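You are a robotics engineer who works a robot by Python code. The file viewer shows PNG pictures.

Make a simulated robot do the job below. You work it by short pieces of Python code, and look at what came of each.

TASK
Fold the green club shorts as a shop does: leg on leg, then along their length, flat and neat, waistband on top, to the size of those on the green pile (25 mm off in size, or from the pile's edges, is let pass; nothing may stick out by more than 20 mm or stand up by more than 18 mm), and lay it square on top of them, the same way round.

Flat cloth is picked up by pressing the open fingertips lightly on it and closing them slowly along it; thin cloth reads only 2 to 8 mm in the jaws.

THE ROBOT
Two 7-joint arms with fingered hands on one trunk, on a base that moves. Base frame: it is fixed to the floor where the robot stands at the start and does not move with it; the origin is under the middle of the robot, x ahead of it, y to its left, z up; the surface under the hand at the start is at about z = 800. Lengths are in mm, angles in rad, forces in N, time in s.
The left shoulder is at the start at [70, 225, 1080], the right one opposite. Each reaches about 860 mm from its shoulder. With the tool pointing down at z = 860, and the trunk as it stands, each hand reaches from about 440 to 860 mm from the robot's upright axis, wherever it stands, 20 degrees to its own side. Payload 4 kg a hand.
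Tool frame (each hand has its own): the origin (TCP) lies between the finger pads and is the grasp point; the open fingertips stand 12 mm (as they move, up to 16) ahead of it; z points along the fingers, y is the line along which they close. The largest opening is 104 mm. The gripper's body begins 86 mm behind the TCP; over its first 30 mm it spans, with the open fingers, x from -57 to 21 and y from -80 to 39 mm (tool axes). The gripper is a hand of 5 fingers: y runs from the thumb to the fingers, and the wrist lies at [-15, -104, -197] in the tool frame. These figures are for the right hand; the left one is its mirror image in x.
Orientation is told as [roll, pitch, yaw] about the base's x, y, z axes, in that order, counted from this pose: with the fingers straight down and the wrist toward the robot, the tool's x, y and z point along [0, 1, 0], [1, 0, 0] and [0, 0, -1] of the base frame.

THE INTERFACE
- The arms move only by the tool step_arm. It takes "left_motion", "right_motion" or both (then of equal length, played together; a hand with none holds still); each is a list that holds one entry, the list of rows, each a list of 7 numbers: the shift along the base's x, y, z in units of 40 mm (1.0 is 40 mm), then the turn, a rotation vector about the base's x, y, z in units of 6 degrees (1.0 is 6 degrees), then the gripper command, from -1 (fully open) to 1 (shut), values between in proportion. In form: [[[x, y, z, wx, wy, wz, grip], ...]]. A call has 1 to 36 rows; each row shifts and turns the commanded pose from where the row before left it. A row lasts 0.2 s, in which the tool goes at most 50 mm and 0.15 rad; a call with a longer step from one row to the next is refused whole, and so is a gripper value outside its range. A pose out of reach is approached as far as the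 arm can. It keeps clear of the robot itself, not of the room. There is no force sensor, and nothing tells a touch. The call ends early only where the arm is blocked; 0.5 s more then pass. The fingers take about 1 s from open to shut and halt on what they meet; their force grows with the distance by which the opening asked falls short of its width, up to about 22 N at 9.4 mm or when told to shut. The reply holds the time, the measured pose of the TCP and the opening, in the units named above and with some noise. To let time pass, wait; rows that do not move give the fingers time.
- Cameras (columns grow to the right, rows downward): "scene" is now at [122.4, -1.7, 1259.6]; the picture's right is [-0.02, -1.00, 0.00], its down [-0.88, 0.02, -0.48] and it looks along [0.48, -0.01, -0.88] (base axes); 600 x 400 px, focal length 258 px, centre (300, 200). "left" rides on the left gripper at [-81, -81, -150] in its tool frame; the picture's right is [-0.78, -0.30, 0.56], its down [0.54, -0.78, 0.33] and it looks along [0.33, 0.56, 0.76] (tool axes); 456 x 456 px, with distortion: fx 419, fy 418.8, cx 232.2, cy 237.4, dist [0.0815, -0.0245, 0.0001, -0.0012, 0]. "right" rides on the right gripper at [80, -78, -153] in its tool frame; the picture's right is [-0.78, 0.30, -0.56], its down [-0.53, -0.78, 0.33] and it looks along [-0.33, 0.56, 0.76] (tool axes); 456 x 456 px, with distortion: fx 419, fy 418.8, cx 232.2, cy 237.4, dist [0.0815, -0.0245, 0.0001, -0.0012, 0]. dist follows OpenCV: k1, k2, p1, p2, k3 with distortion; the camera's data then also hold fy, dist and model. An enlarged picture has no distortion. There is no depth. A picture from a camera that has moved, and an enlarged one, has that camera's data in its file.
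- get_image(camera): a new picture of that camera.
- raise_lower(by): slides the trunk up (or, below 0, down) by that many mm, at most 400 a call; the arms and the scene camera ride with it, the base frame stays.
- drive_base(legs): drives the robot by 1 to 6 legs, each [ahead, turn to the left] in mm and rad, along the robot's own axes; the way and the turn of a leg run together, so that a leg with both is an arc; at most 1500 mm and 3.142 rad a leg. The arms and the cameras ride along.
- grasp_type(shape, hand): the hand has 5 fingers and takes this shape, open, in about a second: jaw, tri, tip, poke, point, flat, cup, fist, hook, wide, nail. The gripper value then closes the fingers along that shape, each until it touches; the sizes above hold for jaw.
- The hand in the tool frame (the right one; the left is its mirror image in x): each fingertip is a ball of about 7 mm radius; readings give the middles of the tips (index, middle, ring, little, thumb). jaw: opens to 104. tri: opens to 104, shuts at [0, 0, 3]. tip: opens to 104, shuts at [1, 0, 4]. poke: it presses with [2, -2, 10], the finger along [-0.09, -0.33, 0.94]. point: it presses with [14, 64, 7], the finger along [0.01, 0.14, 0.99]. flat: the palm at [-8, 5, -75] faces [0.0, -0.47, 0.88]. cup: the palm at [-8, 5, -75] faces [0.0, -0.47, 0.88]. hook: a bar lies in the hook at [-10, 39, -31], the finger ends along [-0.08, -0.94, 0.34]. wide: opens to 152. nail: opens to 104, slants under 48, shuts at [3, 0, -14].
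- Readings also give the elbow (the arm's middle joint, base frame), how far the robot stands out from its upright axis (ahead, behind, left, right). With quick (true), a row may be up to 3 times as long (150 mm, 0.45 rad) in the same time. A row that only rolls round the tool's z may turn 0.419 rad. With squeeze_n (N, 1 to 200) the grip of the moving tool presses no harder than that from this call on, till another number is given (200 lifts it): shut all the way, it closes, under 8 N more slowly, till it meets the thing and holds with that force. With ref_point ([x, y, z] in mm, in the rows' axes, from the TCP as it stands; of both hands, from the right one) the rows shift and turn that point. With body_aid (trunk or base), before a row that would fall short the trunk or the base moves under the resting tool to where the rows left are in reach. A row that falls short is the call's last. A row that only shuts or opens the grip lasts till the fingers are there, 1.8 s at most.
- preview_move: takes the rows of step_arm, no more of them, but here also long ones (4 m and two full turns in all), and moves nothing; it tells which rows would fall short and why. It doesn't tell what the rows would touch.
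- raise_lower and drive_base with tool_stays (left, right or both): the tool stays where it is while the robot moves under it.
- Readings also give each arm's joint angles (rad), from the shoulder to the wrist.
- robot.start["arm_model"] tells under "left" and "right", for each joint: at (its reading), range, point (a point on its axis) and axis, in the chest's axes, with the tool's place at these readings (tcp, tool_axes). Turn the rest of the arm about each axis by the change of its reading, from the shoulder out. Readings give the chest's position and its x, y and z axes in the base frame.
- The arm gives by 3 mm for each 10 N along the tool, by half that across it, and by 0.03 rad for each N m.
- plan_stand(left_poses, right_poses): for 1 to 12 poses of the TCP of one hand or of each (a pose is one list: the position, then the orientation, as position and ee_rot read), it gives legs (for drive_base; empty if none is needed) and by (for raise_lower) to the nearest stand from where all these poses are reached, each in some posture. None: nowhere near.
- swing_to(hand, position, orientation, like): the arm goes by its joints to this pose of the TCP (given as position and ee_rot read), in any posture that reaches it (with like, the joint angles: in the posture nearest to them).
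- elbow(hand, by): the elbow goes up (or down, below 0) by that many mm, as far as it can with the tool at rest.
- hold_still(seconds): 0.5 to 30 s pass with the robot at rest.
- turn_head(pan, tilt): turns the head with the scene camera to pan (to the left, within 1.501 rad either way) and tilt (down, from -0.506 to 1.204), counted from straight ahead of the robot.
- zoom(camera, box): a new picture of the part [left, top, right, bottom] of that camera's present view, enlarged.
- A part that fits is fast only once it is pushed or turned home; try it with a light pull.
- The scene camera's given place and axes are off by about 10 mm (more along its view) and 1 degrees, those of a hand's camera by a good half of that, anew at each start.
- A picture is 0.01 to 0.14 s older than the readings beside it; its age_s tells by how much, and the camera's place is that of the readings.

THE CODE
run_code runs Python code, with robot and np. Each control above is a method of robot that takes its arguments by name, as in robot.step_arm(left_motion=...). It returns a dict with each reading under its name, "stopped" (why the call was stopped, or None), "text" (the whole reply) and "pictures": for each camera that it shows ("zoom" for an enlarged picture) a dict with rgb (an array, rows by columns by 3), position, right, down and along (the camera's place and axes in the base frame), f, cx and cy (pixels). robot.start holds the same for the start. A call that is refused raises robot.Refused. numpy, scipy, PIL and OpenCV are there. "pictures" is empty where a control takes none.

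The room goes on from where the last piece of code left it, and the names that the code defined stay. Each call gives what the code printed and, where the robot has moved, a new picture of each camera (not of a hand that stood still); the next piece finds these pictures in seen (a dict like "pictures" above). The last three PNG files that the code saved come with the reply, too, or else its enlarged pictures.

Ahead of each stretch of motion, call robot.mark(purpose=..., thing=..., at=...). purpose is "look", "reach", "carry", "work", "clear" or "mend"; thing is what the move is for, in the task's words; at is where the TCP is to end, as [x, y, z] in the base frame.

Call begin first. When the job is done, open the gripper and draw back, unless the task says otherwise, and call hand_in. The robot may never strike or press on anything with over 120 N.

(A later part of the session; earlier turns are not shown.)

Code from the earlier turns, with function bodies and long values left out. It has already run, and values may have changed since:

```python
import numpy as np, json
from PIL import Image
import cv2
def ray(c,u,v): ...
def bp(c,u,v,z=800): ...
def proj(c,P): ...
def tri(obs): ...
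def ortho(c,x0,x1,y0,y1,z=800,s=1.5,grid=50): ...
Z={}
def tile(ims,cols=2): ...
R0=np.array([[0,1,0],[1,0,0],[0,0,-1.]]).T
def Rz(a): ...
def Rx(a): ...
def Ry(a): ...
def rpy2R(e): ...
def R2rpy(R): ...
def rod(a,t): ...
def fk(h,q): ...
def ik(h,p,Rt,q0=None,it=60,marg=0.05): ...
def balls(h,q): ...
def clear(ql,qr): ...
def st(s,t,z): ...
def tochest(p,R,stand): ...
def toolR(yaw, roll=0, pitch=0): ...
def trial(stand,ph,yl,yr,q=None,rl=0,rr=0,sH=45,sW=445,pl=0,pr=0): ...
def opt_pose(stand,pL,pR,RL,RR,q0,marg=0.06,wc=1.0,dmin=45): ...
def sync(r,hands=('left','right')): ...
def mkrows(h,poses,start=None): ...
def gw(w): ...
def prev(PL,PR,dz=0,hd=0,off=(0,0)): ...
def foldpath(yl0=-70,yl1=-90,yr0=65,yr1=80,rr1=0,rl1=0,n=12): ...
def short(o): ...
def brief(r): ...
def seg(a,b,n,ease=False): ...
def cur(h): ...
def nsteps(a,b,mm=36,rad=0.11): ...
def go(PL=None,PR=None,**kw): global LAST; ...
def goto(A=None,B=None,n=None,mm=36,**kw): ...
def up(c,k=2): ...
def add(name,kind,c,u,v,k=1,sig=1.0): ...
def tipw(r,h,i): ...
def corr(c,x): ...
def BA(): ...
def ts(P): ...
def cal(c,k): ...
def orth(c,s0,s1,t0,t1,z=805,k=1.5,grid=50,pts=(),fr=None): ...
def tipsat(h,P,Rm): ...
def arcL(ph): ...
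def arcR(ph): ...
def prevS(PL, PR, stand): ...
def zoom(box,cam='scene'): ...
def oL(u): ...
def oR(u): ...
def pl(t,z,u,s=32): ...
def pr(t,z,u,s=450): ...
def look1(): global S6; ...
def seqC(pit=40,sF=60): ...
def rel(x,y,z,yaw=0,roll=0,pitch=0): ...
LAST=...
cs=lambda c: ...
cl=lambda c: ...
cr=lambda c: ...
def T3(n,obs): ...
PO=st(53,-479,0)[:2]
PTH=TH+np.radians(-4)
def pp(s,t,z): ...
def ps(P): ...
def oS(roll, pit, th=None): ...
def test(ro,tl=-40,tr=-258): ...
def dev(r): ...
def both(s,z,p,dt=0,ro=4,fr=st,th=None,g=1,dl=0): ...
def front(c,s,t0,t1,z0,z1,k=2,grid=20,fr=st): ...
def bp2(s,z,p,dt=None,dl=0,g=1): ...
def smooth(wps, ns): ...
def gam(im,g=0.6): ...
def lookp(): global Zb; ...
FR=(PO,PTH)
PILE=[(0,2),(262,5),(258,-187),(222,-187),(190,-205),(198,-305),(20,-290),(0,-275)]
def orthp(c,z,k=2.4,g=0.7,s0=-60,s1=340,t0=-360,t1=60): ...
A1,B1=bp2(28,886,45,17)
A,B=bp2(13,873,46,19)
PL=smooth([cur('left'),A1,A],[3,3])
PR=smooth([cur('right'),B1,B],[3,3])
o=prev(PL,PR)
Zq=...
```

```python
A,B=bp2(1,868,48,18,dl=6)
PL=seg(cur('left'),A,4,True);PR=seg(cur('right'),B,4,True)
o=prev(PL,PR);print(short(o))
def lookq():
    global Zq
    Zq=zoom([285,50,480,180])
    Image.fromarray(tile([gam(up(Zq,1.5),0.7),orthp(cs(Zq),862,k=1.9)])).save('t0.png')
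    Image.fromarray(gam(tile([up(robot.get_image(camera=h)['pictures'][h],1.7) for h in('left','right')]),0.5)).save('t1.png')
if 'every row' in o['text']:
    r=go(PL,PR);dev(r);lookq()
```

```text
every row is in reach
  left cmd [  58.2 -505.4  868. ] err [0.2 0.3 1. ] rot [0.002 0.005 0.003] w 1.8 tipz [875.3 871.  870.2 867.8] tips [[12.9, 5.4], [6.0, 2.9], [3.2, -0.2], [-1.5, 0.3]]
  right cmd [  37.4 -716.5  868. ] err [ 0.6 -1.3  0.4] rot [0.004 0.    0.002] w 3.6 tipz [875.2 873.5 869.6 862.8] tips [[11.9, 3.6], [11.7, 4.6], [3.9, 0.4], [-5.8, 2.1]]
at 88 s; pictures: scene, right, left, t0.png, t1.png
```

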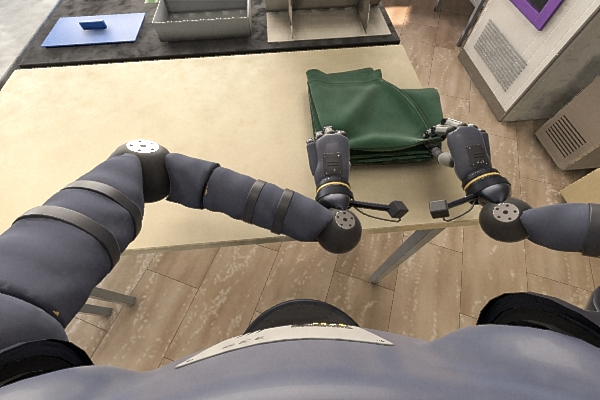

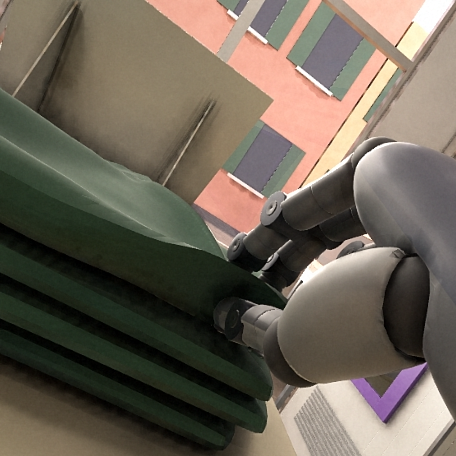

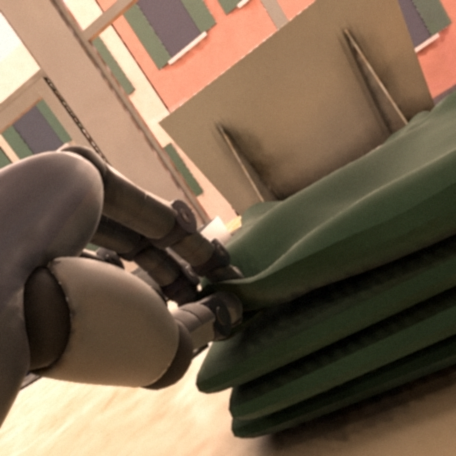

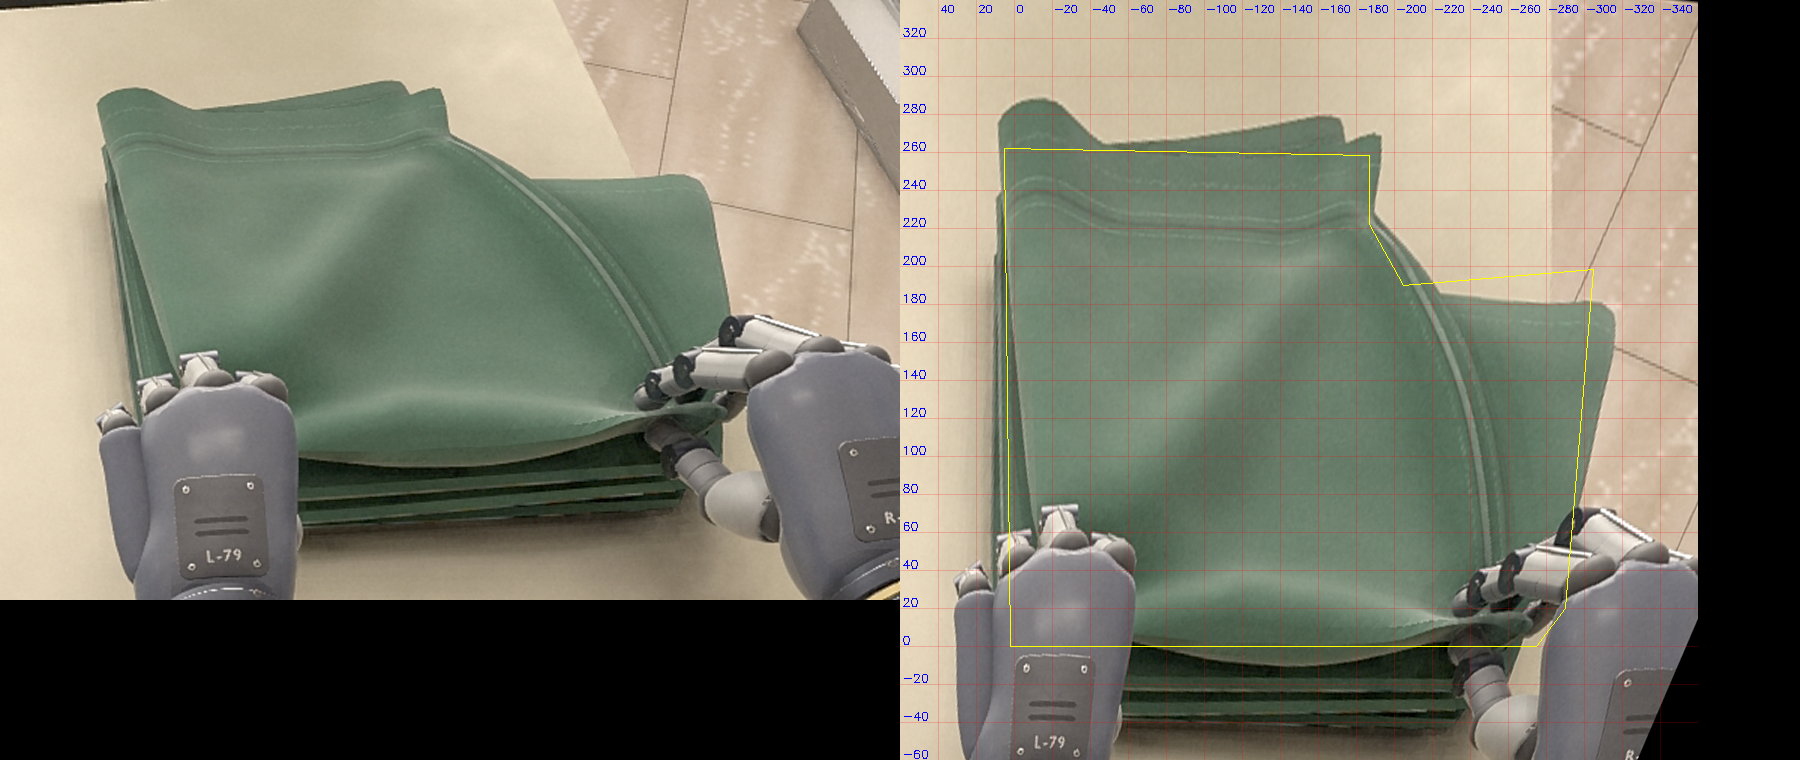

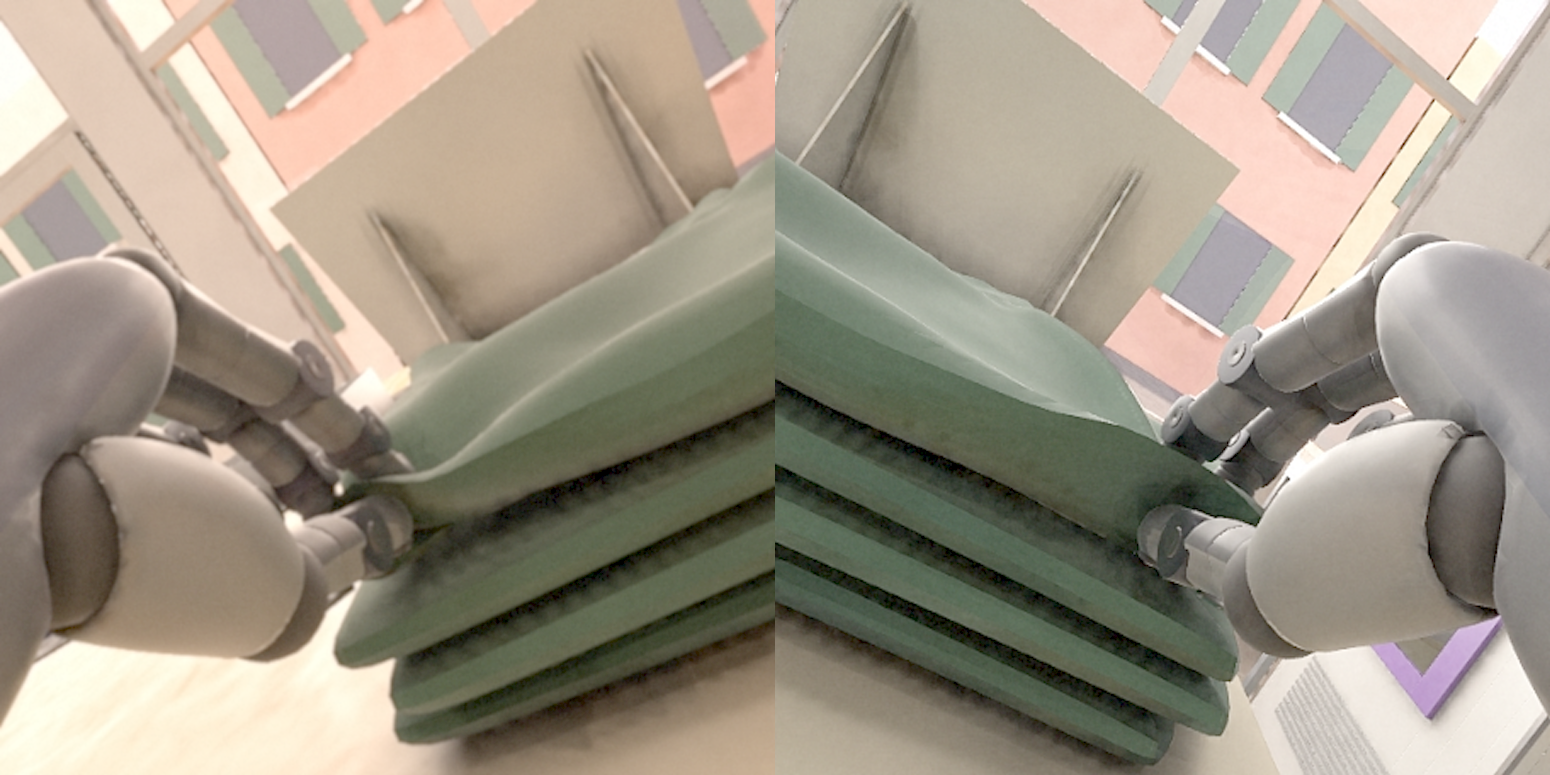

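```python
W1=bp2(-6,871,48,18,dl=6,g=gw(44));W2=bp2(-42,876,46,18,dl=4,g=gw(56));
W3=((pp(-60,20,950),oS(-4,30,PTH),gw(70)),(pp(-60,-300,950),oS(4,30,PTH),gw(70)))
PL=seg(cur('left'),W1[0],4)+[W1[0]]+smooth([W1[0],W2[0],W3[0]],[3,5]);PR=seg(cur('right'),W1[1],4)+[W1[1]]+smooth([W1[1],W2[1],W3[1]],[3,5])
o=prev(PL,PR);print(short(o))
if 'every row' in o['text']:
    robot.mark(purpose='clear',thing='green shorts',at=W3[0][0].round().tolist())
    r=go(PL,PR);dev(r);brief(r);lookq()
```

```text
every row is in reach
  left cmd [  -5.5 -454.9  950. ] err [ 0.2 -0.   0.9] rot [-0.    -0.     0.005] w 71.4 tipz [968.5 968.1 970.8 927.5] tips [[41.2, 3.9], [42.3, 3.8], [43.0, -0.1], [-42.5, 2.4]]
  right cmd [ -27.8 -774.1  950. ] err [-0.4  0.2  0.1] rot [-0.001 -0.003  0.   ] w 68.1 tipz [968.1 968.  969.9 926.1] tips [[41.9, 4.0], [43.3, 3.7], [43.1, 0.2], [-42.8, 2.9]]
t 92.0 stop None base [-218.1, -188.6, -0.332] chest [-216.8, -188.8, 1128.3]
  left [155.9, -384.5, 950.9] [-0.07, -0.524, -0.335] w 71.4 tips [[-5.9, 41.2, 3.9], [10.6, 42.3, 3.8], [27.7, 43.0, -0.1], [42.4, 42.1, -11.9], [0.6, -42.5, 2.4]] q [0.717, 0.005, -1.274, 2.262, -0.457, -2.012, 1.052] el [126.0, -88.0, 884.0]
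  right [48.6, -685.8, 950.1] [0.07, -0.527, -0.34] w 68.1 tips [[6.2, 41.9, 4.0], [-11.1, 43.3, 3.7], [-28.3, 43.1, 0.2], [-42.2, 43.6, -12.7], [0.4, -42.8, 2.9]] q [0.84, 2.018, -1.316, 2.471, -0.255, -0.442, 1.951] el [-409.0, -684.0, 1216.0]
at 92 s; pictures: scene, right, left, t0.png, t1.png
```

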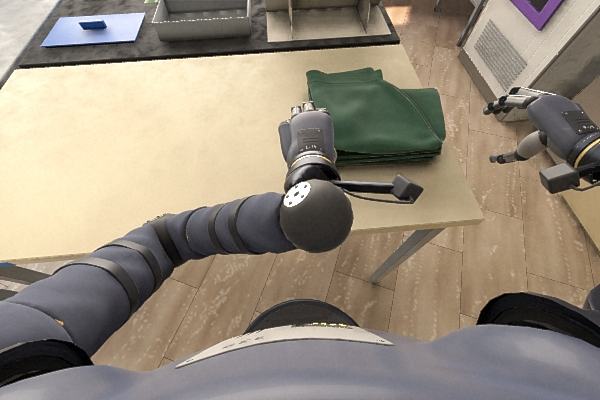

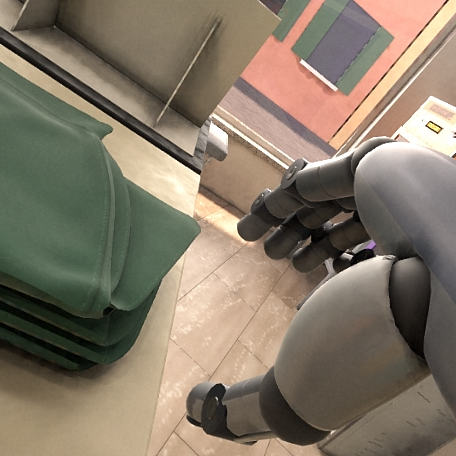

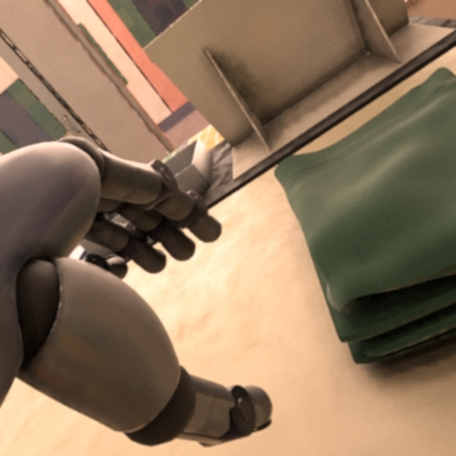

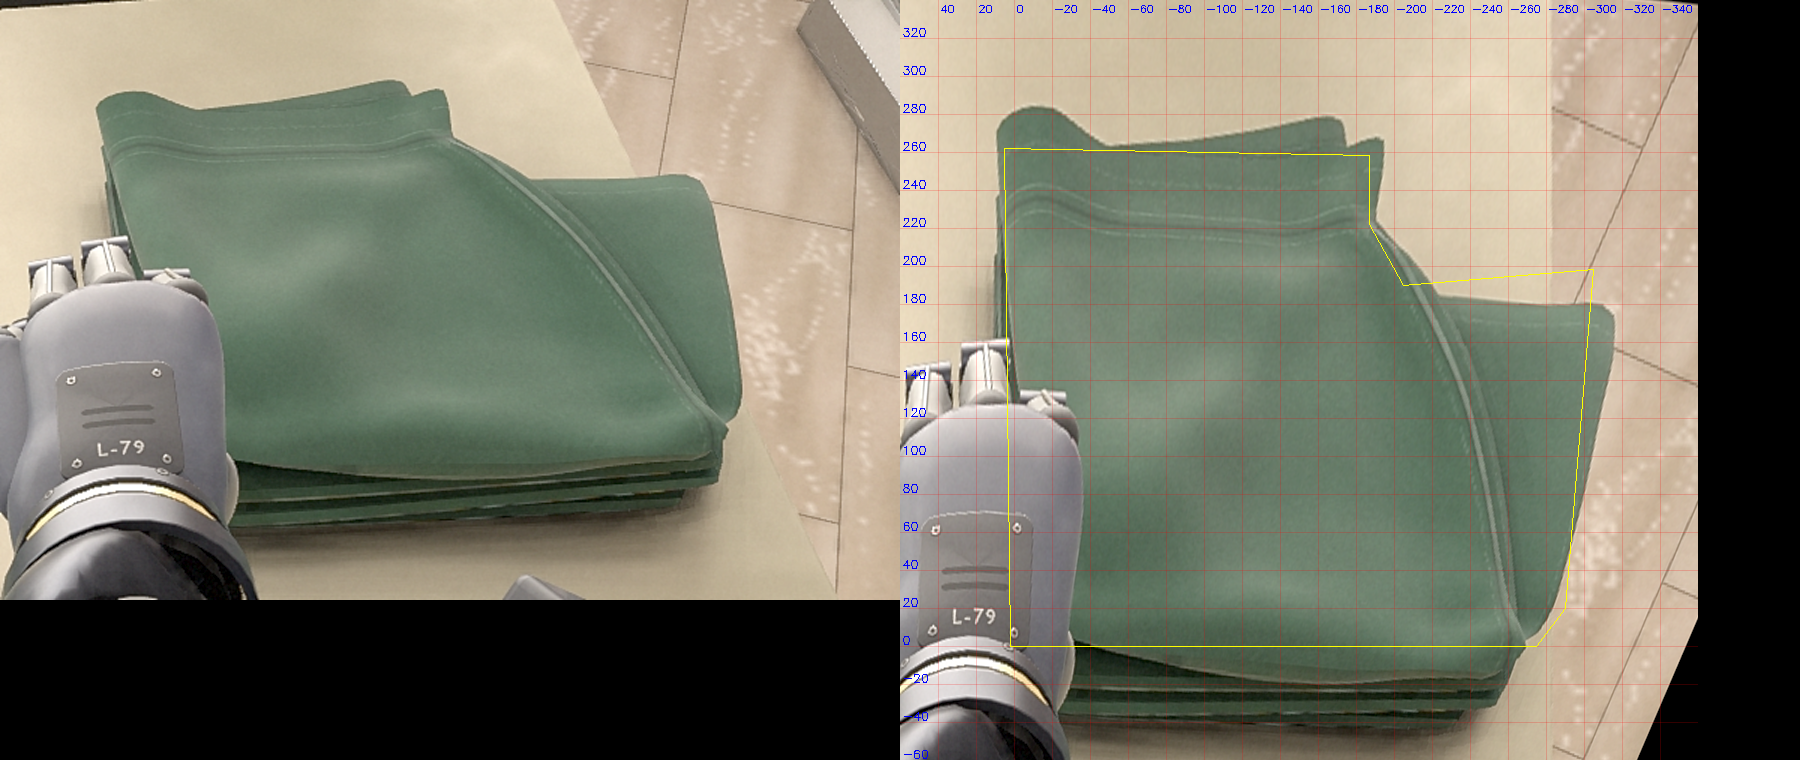

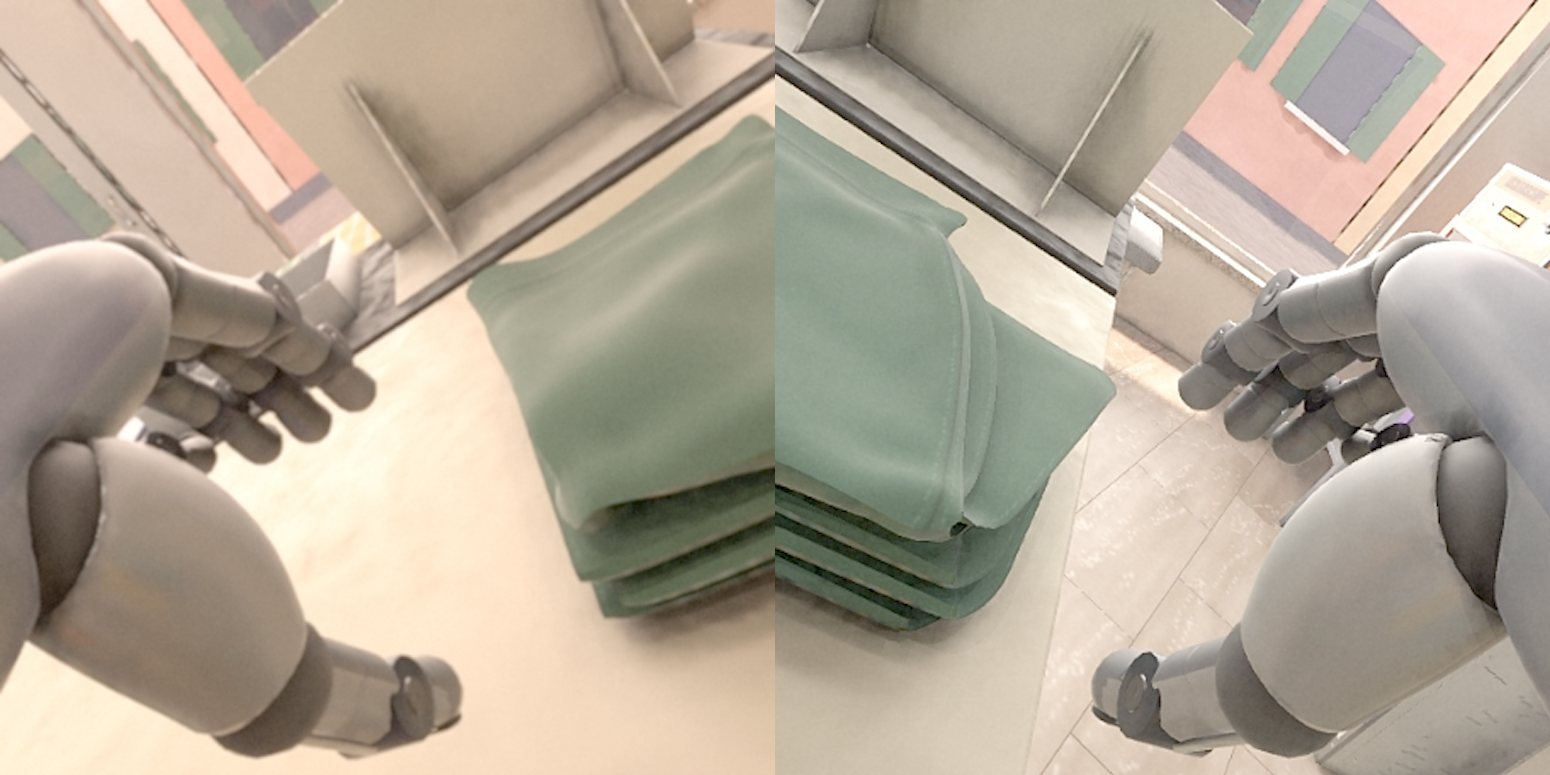

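```python
S15=seen['scene'];L15=seen['left'];R15=seen['right'];Zq15=Zq
ZL=zoom([250,50,456,256],'left');ZL2=zoom([280,200,456,376],'left');ZR=zoom([0,40,220,260],'right');ZR2=zoom([0,190,210,400],'right')
Image.fromarray(gam(tile([up(c,1.6) for c in(ZL,ZR,ZL2,ZR2)]),0.55)).save('t0.png')
ZS=zoom([300,60,390,120]);ZS2=zoom([370,80,460,140]);ZS3=zoom([370,115,460,175]);ZS4=zoom([310,105,400,165])
Image.fromarray(gam(tile([up(c,1.3) for c in(ZS,ZS2,ZS4,ZS3)]),0.65)).save('t1.png')
print(ZL['rgb'].shape)
```

```text
(456, 456, 3)
at 92 s; pictures: t0.png, t1.png
```

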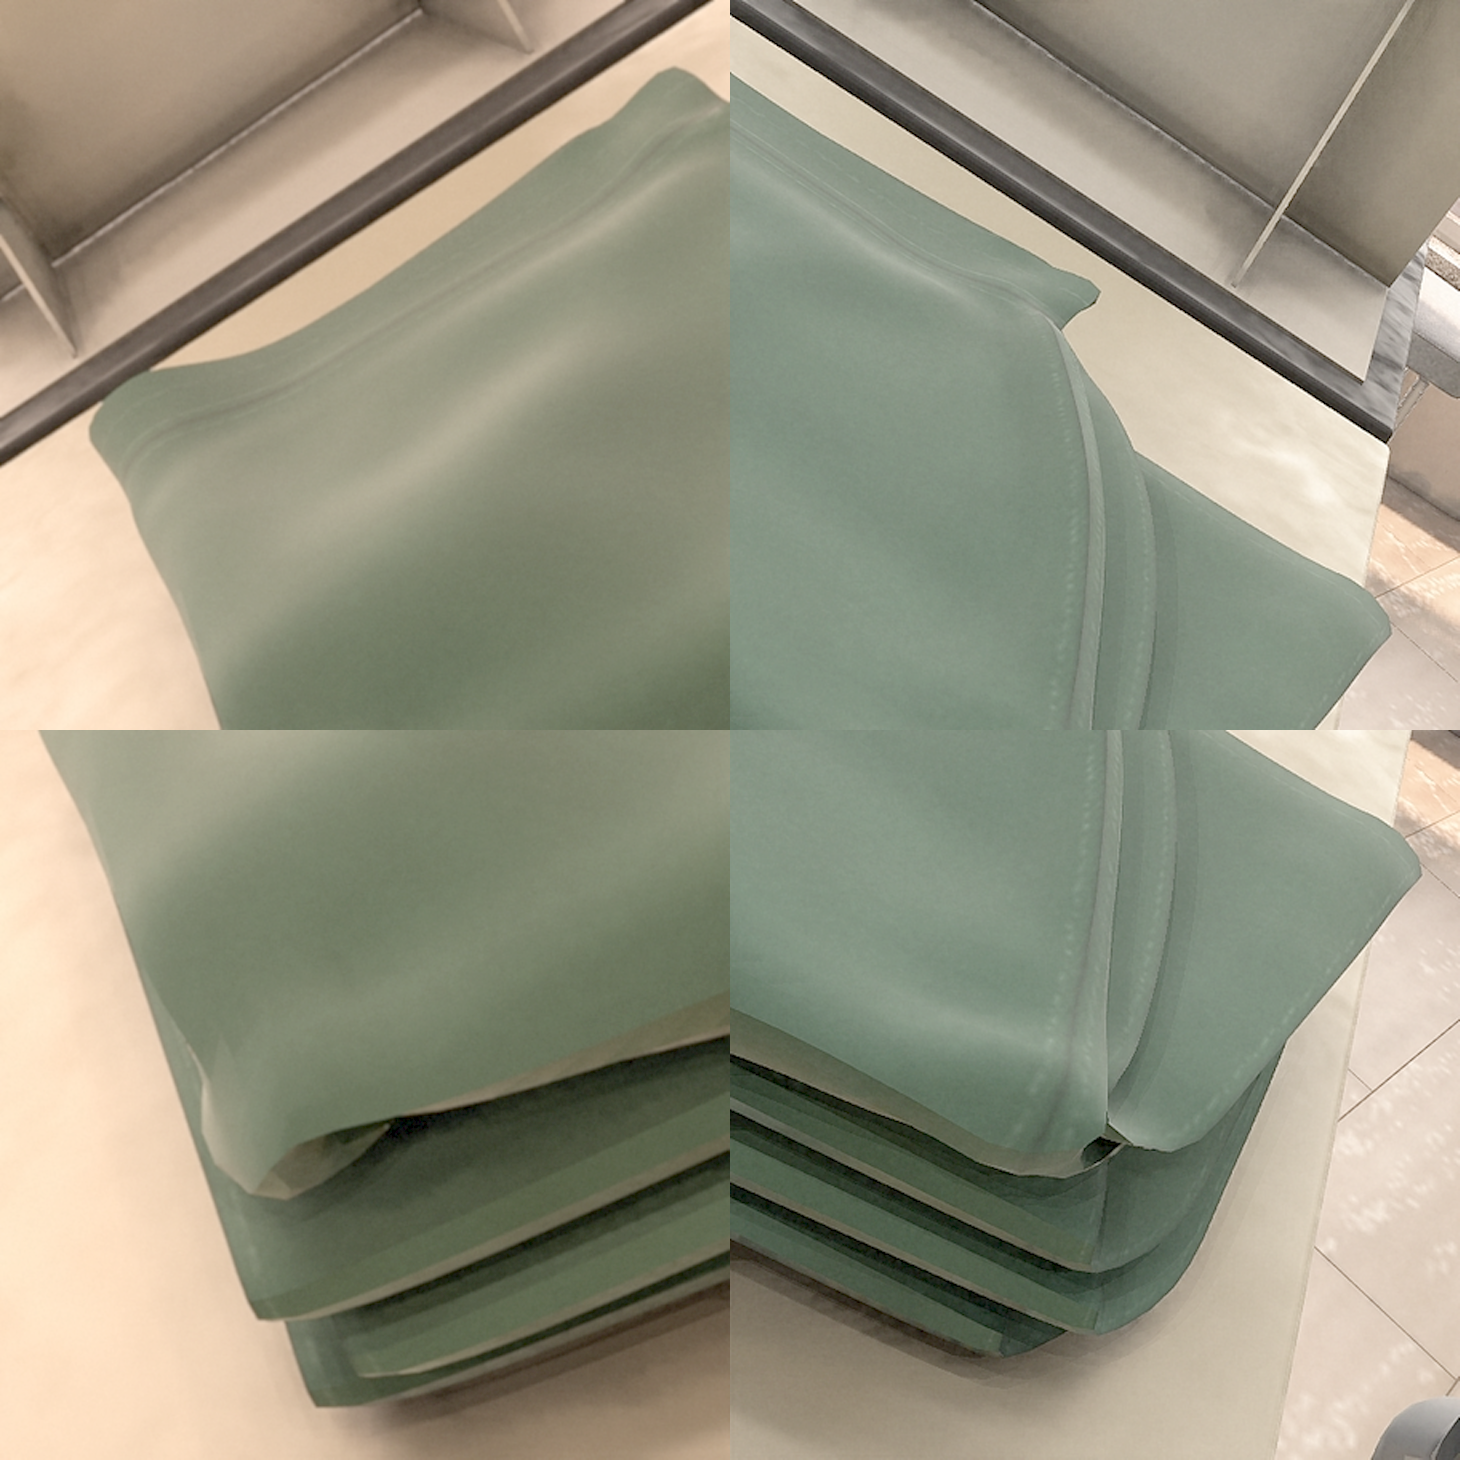

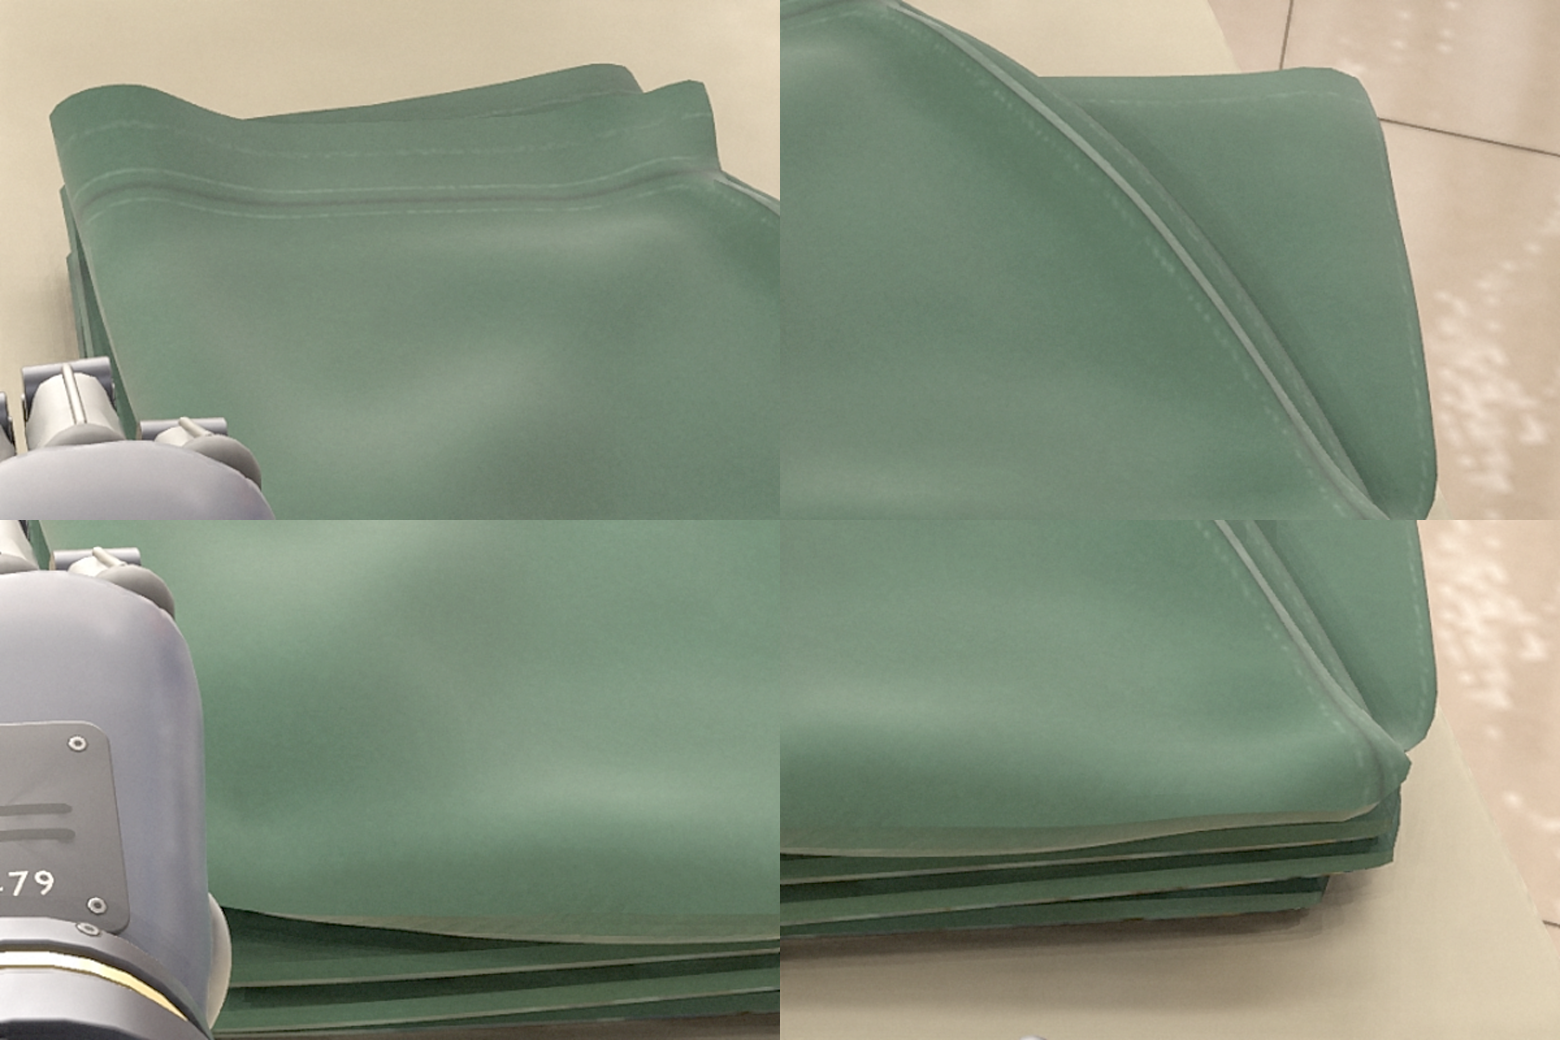

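```python
def T4(n,obs):
    P,e=tri(obs);print(n,ps(P).round(1),e);return P
T4('waist R corner',[(cs(ZS),705/1.3,84/1.3),(cr(ZR),367/1.6,293/1.6)])
T4('waist R seam',[(cs(ZS),720/1.3,172/1.3),(cr(ZR),330/1.6,327/1.6)])
T4('hem corner',[(cs(ZS2),580/1.3,80/1.3),(cr(ZR),655/1.6,612/1.6)])
T4('hem/hip cross',[(cs(ZS2),258/1.3,77/1.3),(cr(ZR),407/1.6,452/1.6)])
T4('near R',[(cs(ZS3),628/1.3,242/1.3),(cr(ZR2),390/1.6,416/1.6)])
T4('pile near R',[(cs(ZS3),613/1.3,342/1.3),(cr(ZR2),372/1.6,604/1.6)])
T4('waist L',[(cs(ZS),52/1.3,117/1.3),(cl(ZL),90/1.6,432/1.6)])
T4('waist L top',[(cs(ZS),110/1.3,86/1.3),(cl(ZL),135/1.6,376/1.6)])
T4('waist R top',[(cs(ZS),692/1.3,80/1.3),(cl(ZL),672/1.6,68/1.6)])
def camat(h,P,Rm):
    c=seen[h];p0=np.array(LAST[h+'_position']);Rc=Rm@rpy2R(LAST[h+'_ee_rot']).T;d=dict(c)
    d['position']=P+Rc@(np.array(c['position'])-p0)
    for k in('right','down','along'):d[k]=Rc@np.array(c[k])
    return d
pts=[pp(0,0,865),pp(260,0,875),pp(100,-50,880),pp(260,-190,870),pp(0,-270,865)]
for s,t,z,yaw,pit in[(90,130,890,-45,50),(130,140,890,-60,50),(170,130,890,-70,50),(130,150,900,-60,58),(180,150,900,-75,58)]:
    Rm=Rz(PTH+np.radians(yaw))@Ry(np.radians(-pit))@R0;P=pp(s,t,z);c=camat('left',P,Rm)
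    print(s,t,z,yaw,pit,ps(c['position']).round(),proj(c,pts).round().tolist(),short(prev(seg(cur('left'),(P,Rm,0),8),None)))
```

```text
waist R corner [ 255.6 -190.5  868.5] [array([-0.9,  1.4]), array([ 1.2, -0.4])]
waist R seam [ 220.8 -188.4  864.7] [array([ 0.6, -1.1]), array([-0.6,  0.4])]
hem corner [ 171.6 -314.3  863.6] [array([-0.7,  0.6]), array([ 0.7, -0.2])]
hem/hip cross [ 192.8 -227.7  855.5] [array([ 0.1, -0.3]), array([-0.1,  0.1])]
near R [  -4.3 -264.2  867.8] [array([ 0.3, -0.8]), array([-0.6,  0.6])]
pile near R [  -0.5 -283.7  821.1] [array([-0. , -0.2]), array([-0.1,  0.2])]
waist L [263.8   8.7 867.6] [array([ 1.8, -1.9]), array([-0.7,  1.8])]
waist L top [273.6 -11.5 870.9] [array([ 5.2, -4.6]), array([-2. ,  4.7])]
waist R top [ 267.5 -192.8  862.8] [array([ 4. , -1.3]), array([-2.7,  2.9])]
90 130 890 -45 50 [-87. 191. 925.] [[603.0, 133.0], [268.0, 243.0], [430.0, 147.0], [385.0, 153.0], [761.0, -63.0]] every row is in reach
130 140 890 -60 50 [-25. 244. 925.] [[637.0, 90.0], [250.0, 259.0], [427.0, 145.0], [343.0, 181.0], [639.0, 0.0]] every row is in reach
170 130 890 -70 50 [ 36. 260. 925.] [[685.0, 56.0], [245.0, 270.0], [437.0, 139.0], [323.0, 196.0], [590.0, 27.0]] every row is in reach
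130 150 900 -60 58 [-27. 257. 912.] [[670.0, 120.0], [279.0, 288.0], [459.0, 178.0], [375.0, 219.0], [678.0, 50.0]] every row is in reach
180 150 900 -75 58 [ 57. 294. 912.] [[687.0, 95.0], [271.0, 297.0], [459.0, 176.0], [341.0, 241.0], [588.0, 96.0]] every row is in reach
at 92 s; pictures: scene
```

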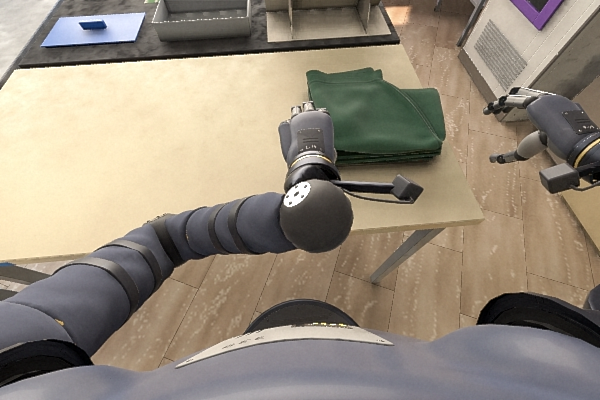

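```python
best=None
for s,t,z,yaw,pit in[(110,200,858,-80,38),(110,200,858,-90,38),(70,190,858,-75,38),(70,190,858,-85,38)]:
    Rm=Rz(PTH+np.radians(yaw))@Ry(np.radians(-pit))@R0;P=pp(s,t,z);c=camat('left',P,Rm)
    print(s,t,z,yaw,pit,ps(c['position']).round(),proj(c,pts).round().tolist())
P=pp(70,190,860);Rm=Rz(PTH+np.radians(-82))@Ry(np.radians(-38))@R0
mid=(pp(-10,130,945),Rz(PTH+np.radians(-45))@Ry(np.radians(-32))@R0,gw(70))
PL=smooth([cur('left'),mid,(P,Rm,gw(70))],[8,7])
o=prev(PL,None);print(short(o))
if 'every row' in o['text']:
    robot.mark(purpose='look',thing='green shorts on the pile, check flatness',at=P.round().tolist())
    r=go(PL,None);brief(r);lookq()
```

```text
110 200 858 -80 38 [  2. 340. 927.] [[408.0, 60.0], [155.0, 225.0], [288.0, 113.0], [212.0, 163.0], [386.0, 26.0]]
110 200 858 -90 38 [ 28. 357. 927.] [[360.0, 89.0], [122.0, 254.0], [251.0, 141.0], [172.0, 196.0], [328.0, 71.0]]
70 190 858 -75 38 [-50. 320. 927.] [[377.0, 87.0], [143.0, 232.0], [270.0, 127.0], [210.0, 164.0], [387.0, 28.0]]
70 190 858 -85 38 [-25. 339. 927.] [[336.0, 112.0], [108.0, 263.0], [235.0, 155.0], [169.0, 198.0], [329.0, 71.0]]
every row is in reach
t 95.6 stop None base [-218.1, -188.6, -0.332] chest [-216.8, -188.7, 1128.8]
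  left [334.8, -266.7, 860.5] [-0.007, -0.665, -1.766] w 71.4 tips [[-5.9, 41.2, 3.9], [10.6, 42.3, 3.8], [27.7, 43.0, -0.1], [42.4, 42.1, -11.9], [0.6, -42.5, 2.4]] q [0.808, 0.782, -0.937, 1.454, 2.321, -0.949, -1.401] el [171.0, 149.0, 968.0]
  right [48.6, -686.0, 950.5] [0.068, -0.527, -0.34] w 68.1 tips [[6.2, 41.9, 4.0], [-11.1, 43.3, 3.7], [-28.3, 43.1, 0.2], [-42.2, 43.6, -12.7], [0.4, -42.8, 2.9]] q [0.84, 2.019, -1.316, 2.471, -0.255, -0.442, 1.951] el [-409.0, -684.0, 1216.0]
at 96 s; pictures: scene, left, t0.png, t1.png
```

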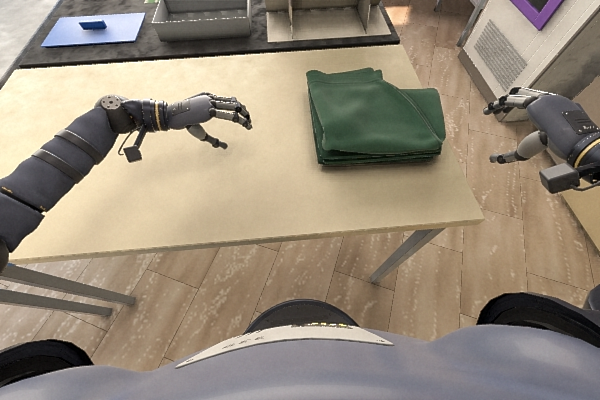

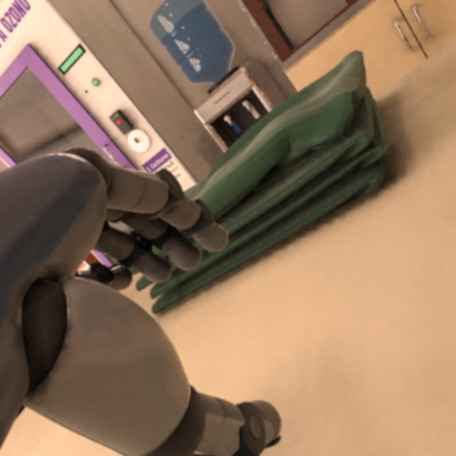

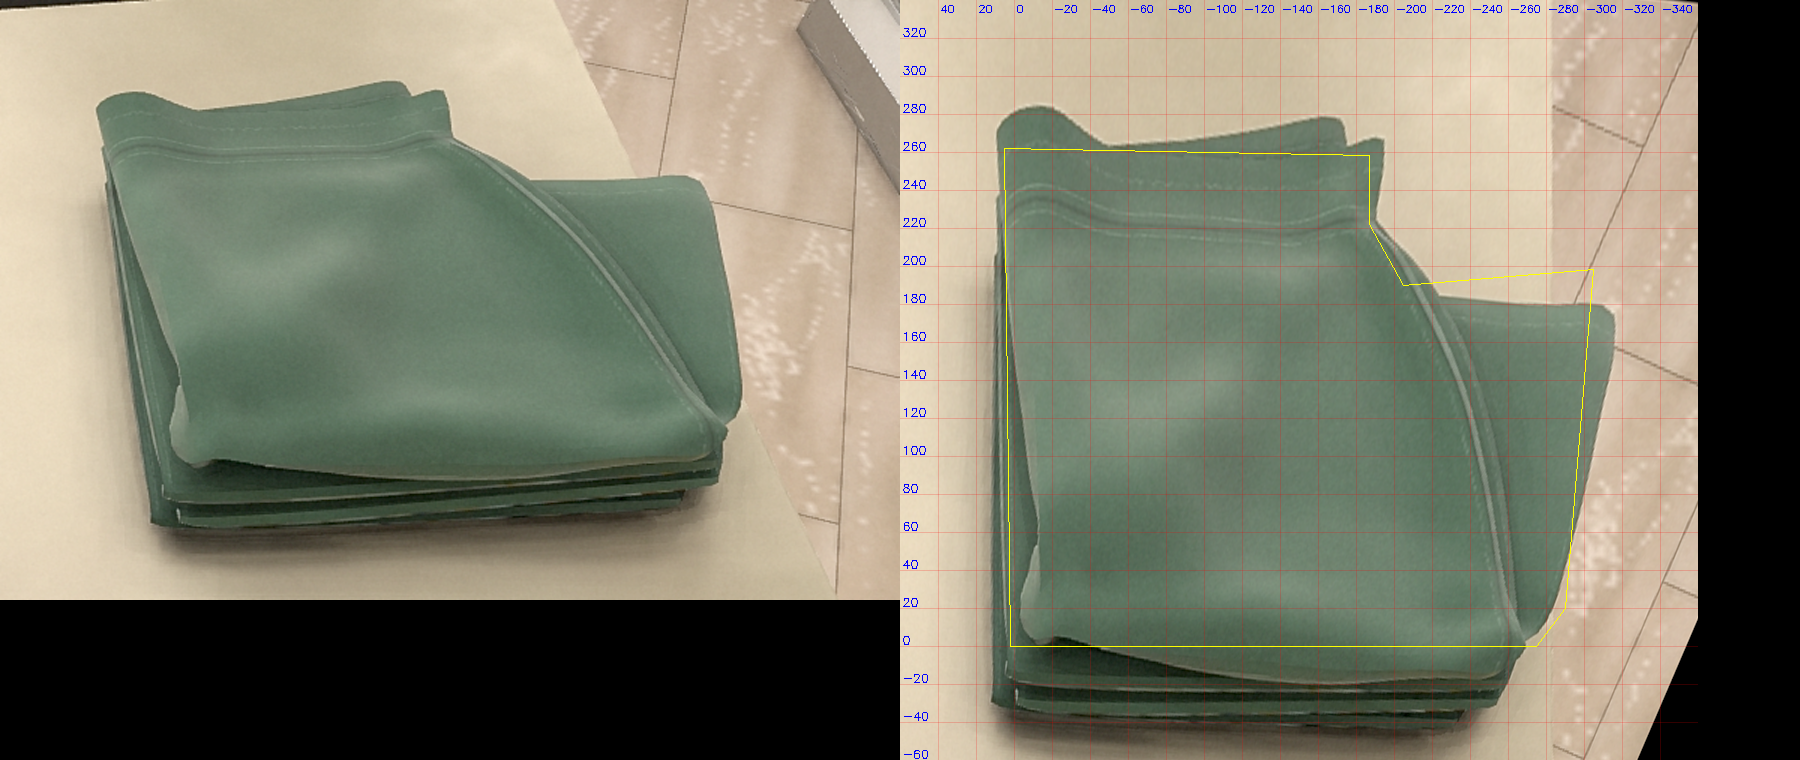

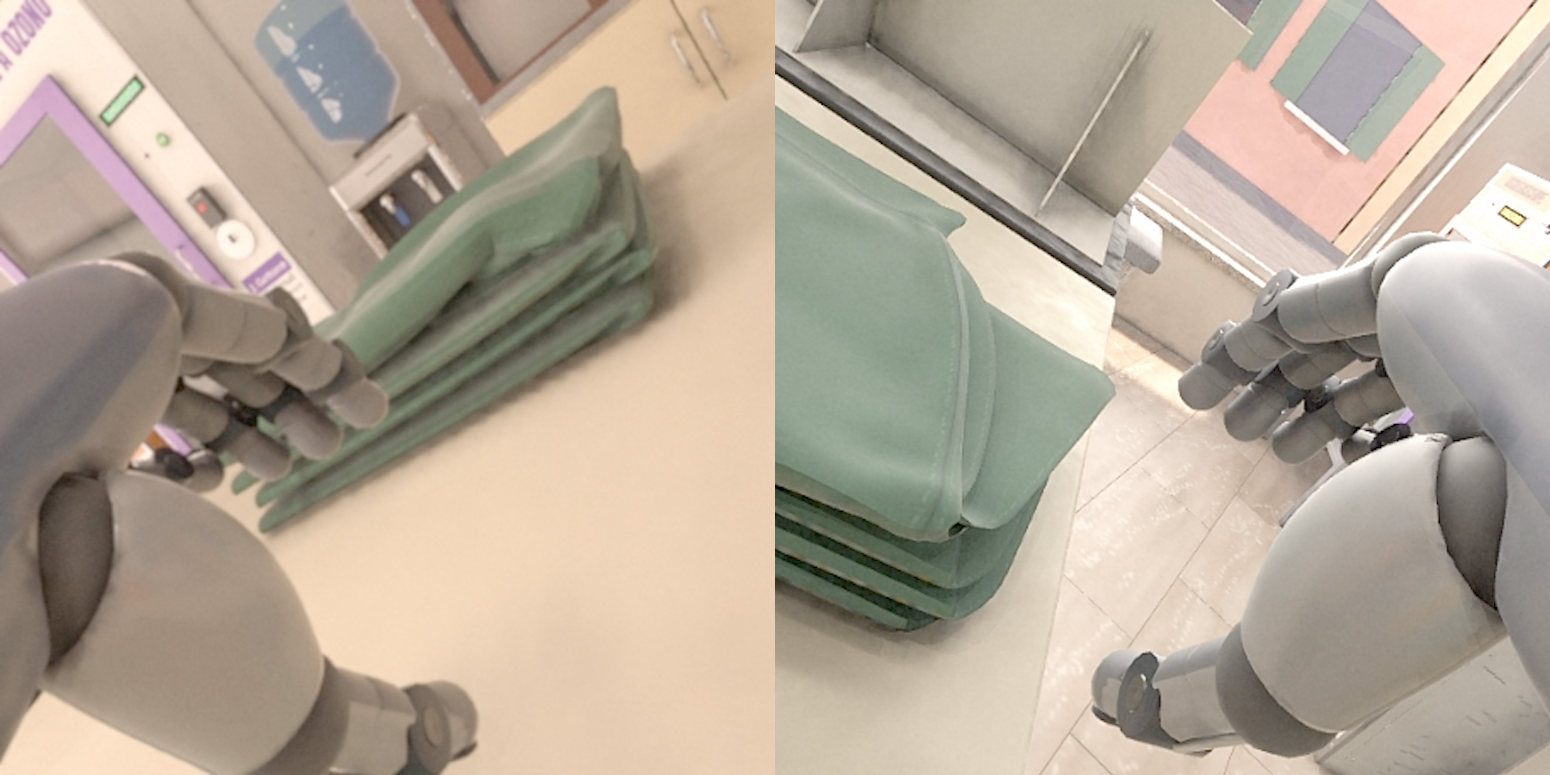

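```python
L16=seen['left']
def avgzoom(box,cam,n=4):
    cs_=[zoom(box,cam) for _ in range(n)];d=dict(cs_[0]);d['rgb']=np.mean([c['rgb'] for c in cs_],0).astype(np.uint8);return d
ZP=avgzoom([170,35,400,265],'left')
def side(c,t,s0=-40,s1=240,z0=795,z1=915,k=5):
    zz=np.arange(z1,z0,-1/k);ss=np.arange(s1,s0,-1/k);Z_,S_=np.meshgrid(zz,ss,indexing='ij')
    o=pp(0,t,0);e=pp(1,t,0)-o
    uv=proj(c,o+S_.reshape(-1,1)*e+Z_.reshape(-1,1)*[0,0,1]).reshape(Z_.shape+(2,)).astype(np.float32)-0.5
    im=gam(cv2.remap(np.ascontiguousarray(c['rgb']),uv[...,0],uv[...,1],cv2.INTER_CUBIC),0.7)
    for x in range(800,z1,10):
        r_=int((z1-x)*k);im[r_:r_+1]=im[r_:r_+1]*0.75+np.array([255,0,0])*0.25;cv2.putText(im,str(x),(2,r_-2),0,0.45,(0,0,255),1)
    for y in range(-40,s1,20):
        r_=int((s1-y)*k);im[:,r_:r_+1]=im[:,r_:r_+1]*0.75+np.array([255,0,0])*0.25;cv2.putText(im,str(y),(r_+2,12),0,0.45,(0,0,255),1)
    return im
Image.fromarray(tile([side(cl(ZP),-5),side(cl(ZP),-55)],1)).save('t0.png')
ZS5=avgzoom([300,105,390,165],'scene');Image.fromarray(gam(up(ZS5,2),0.6)).save('t1.png')
print(ps(cl(ZP)['position']))
```

```text
[-33.0437109  329.19752515 932.28188636]
at 96 s; pictures: t0.png, t1.png
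```

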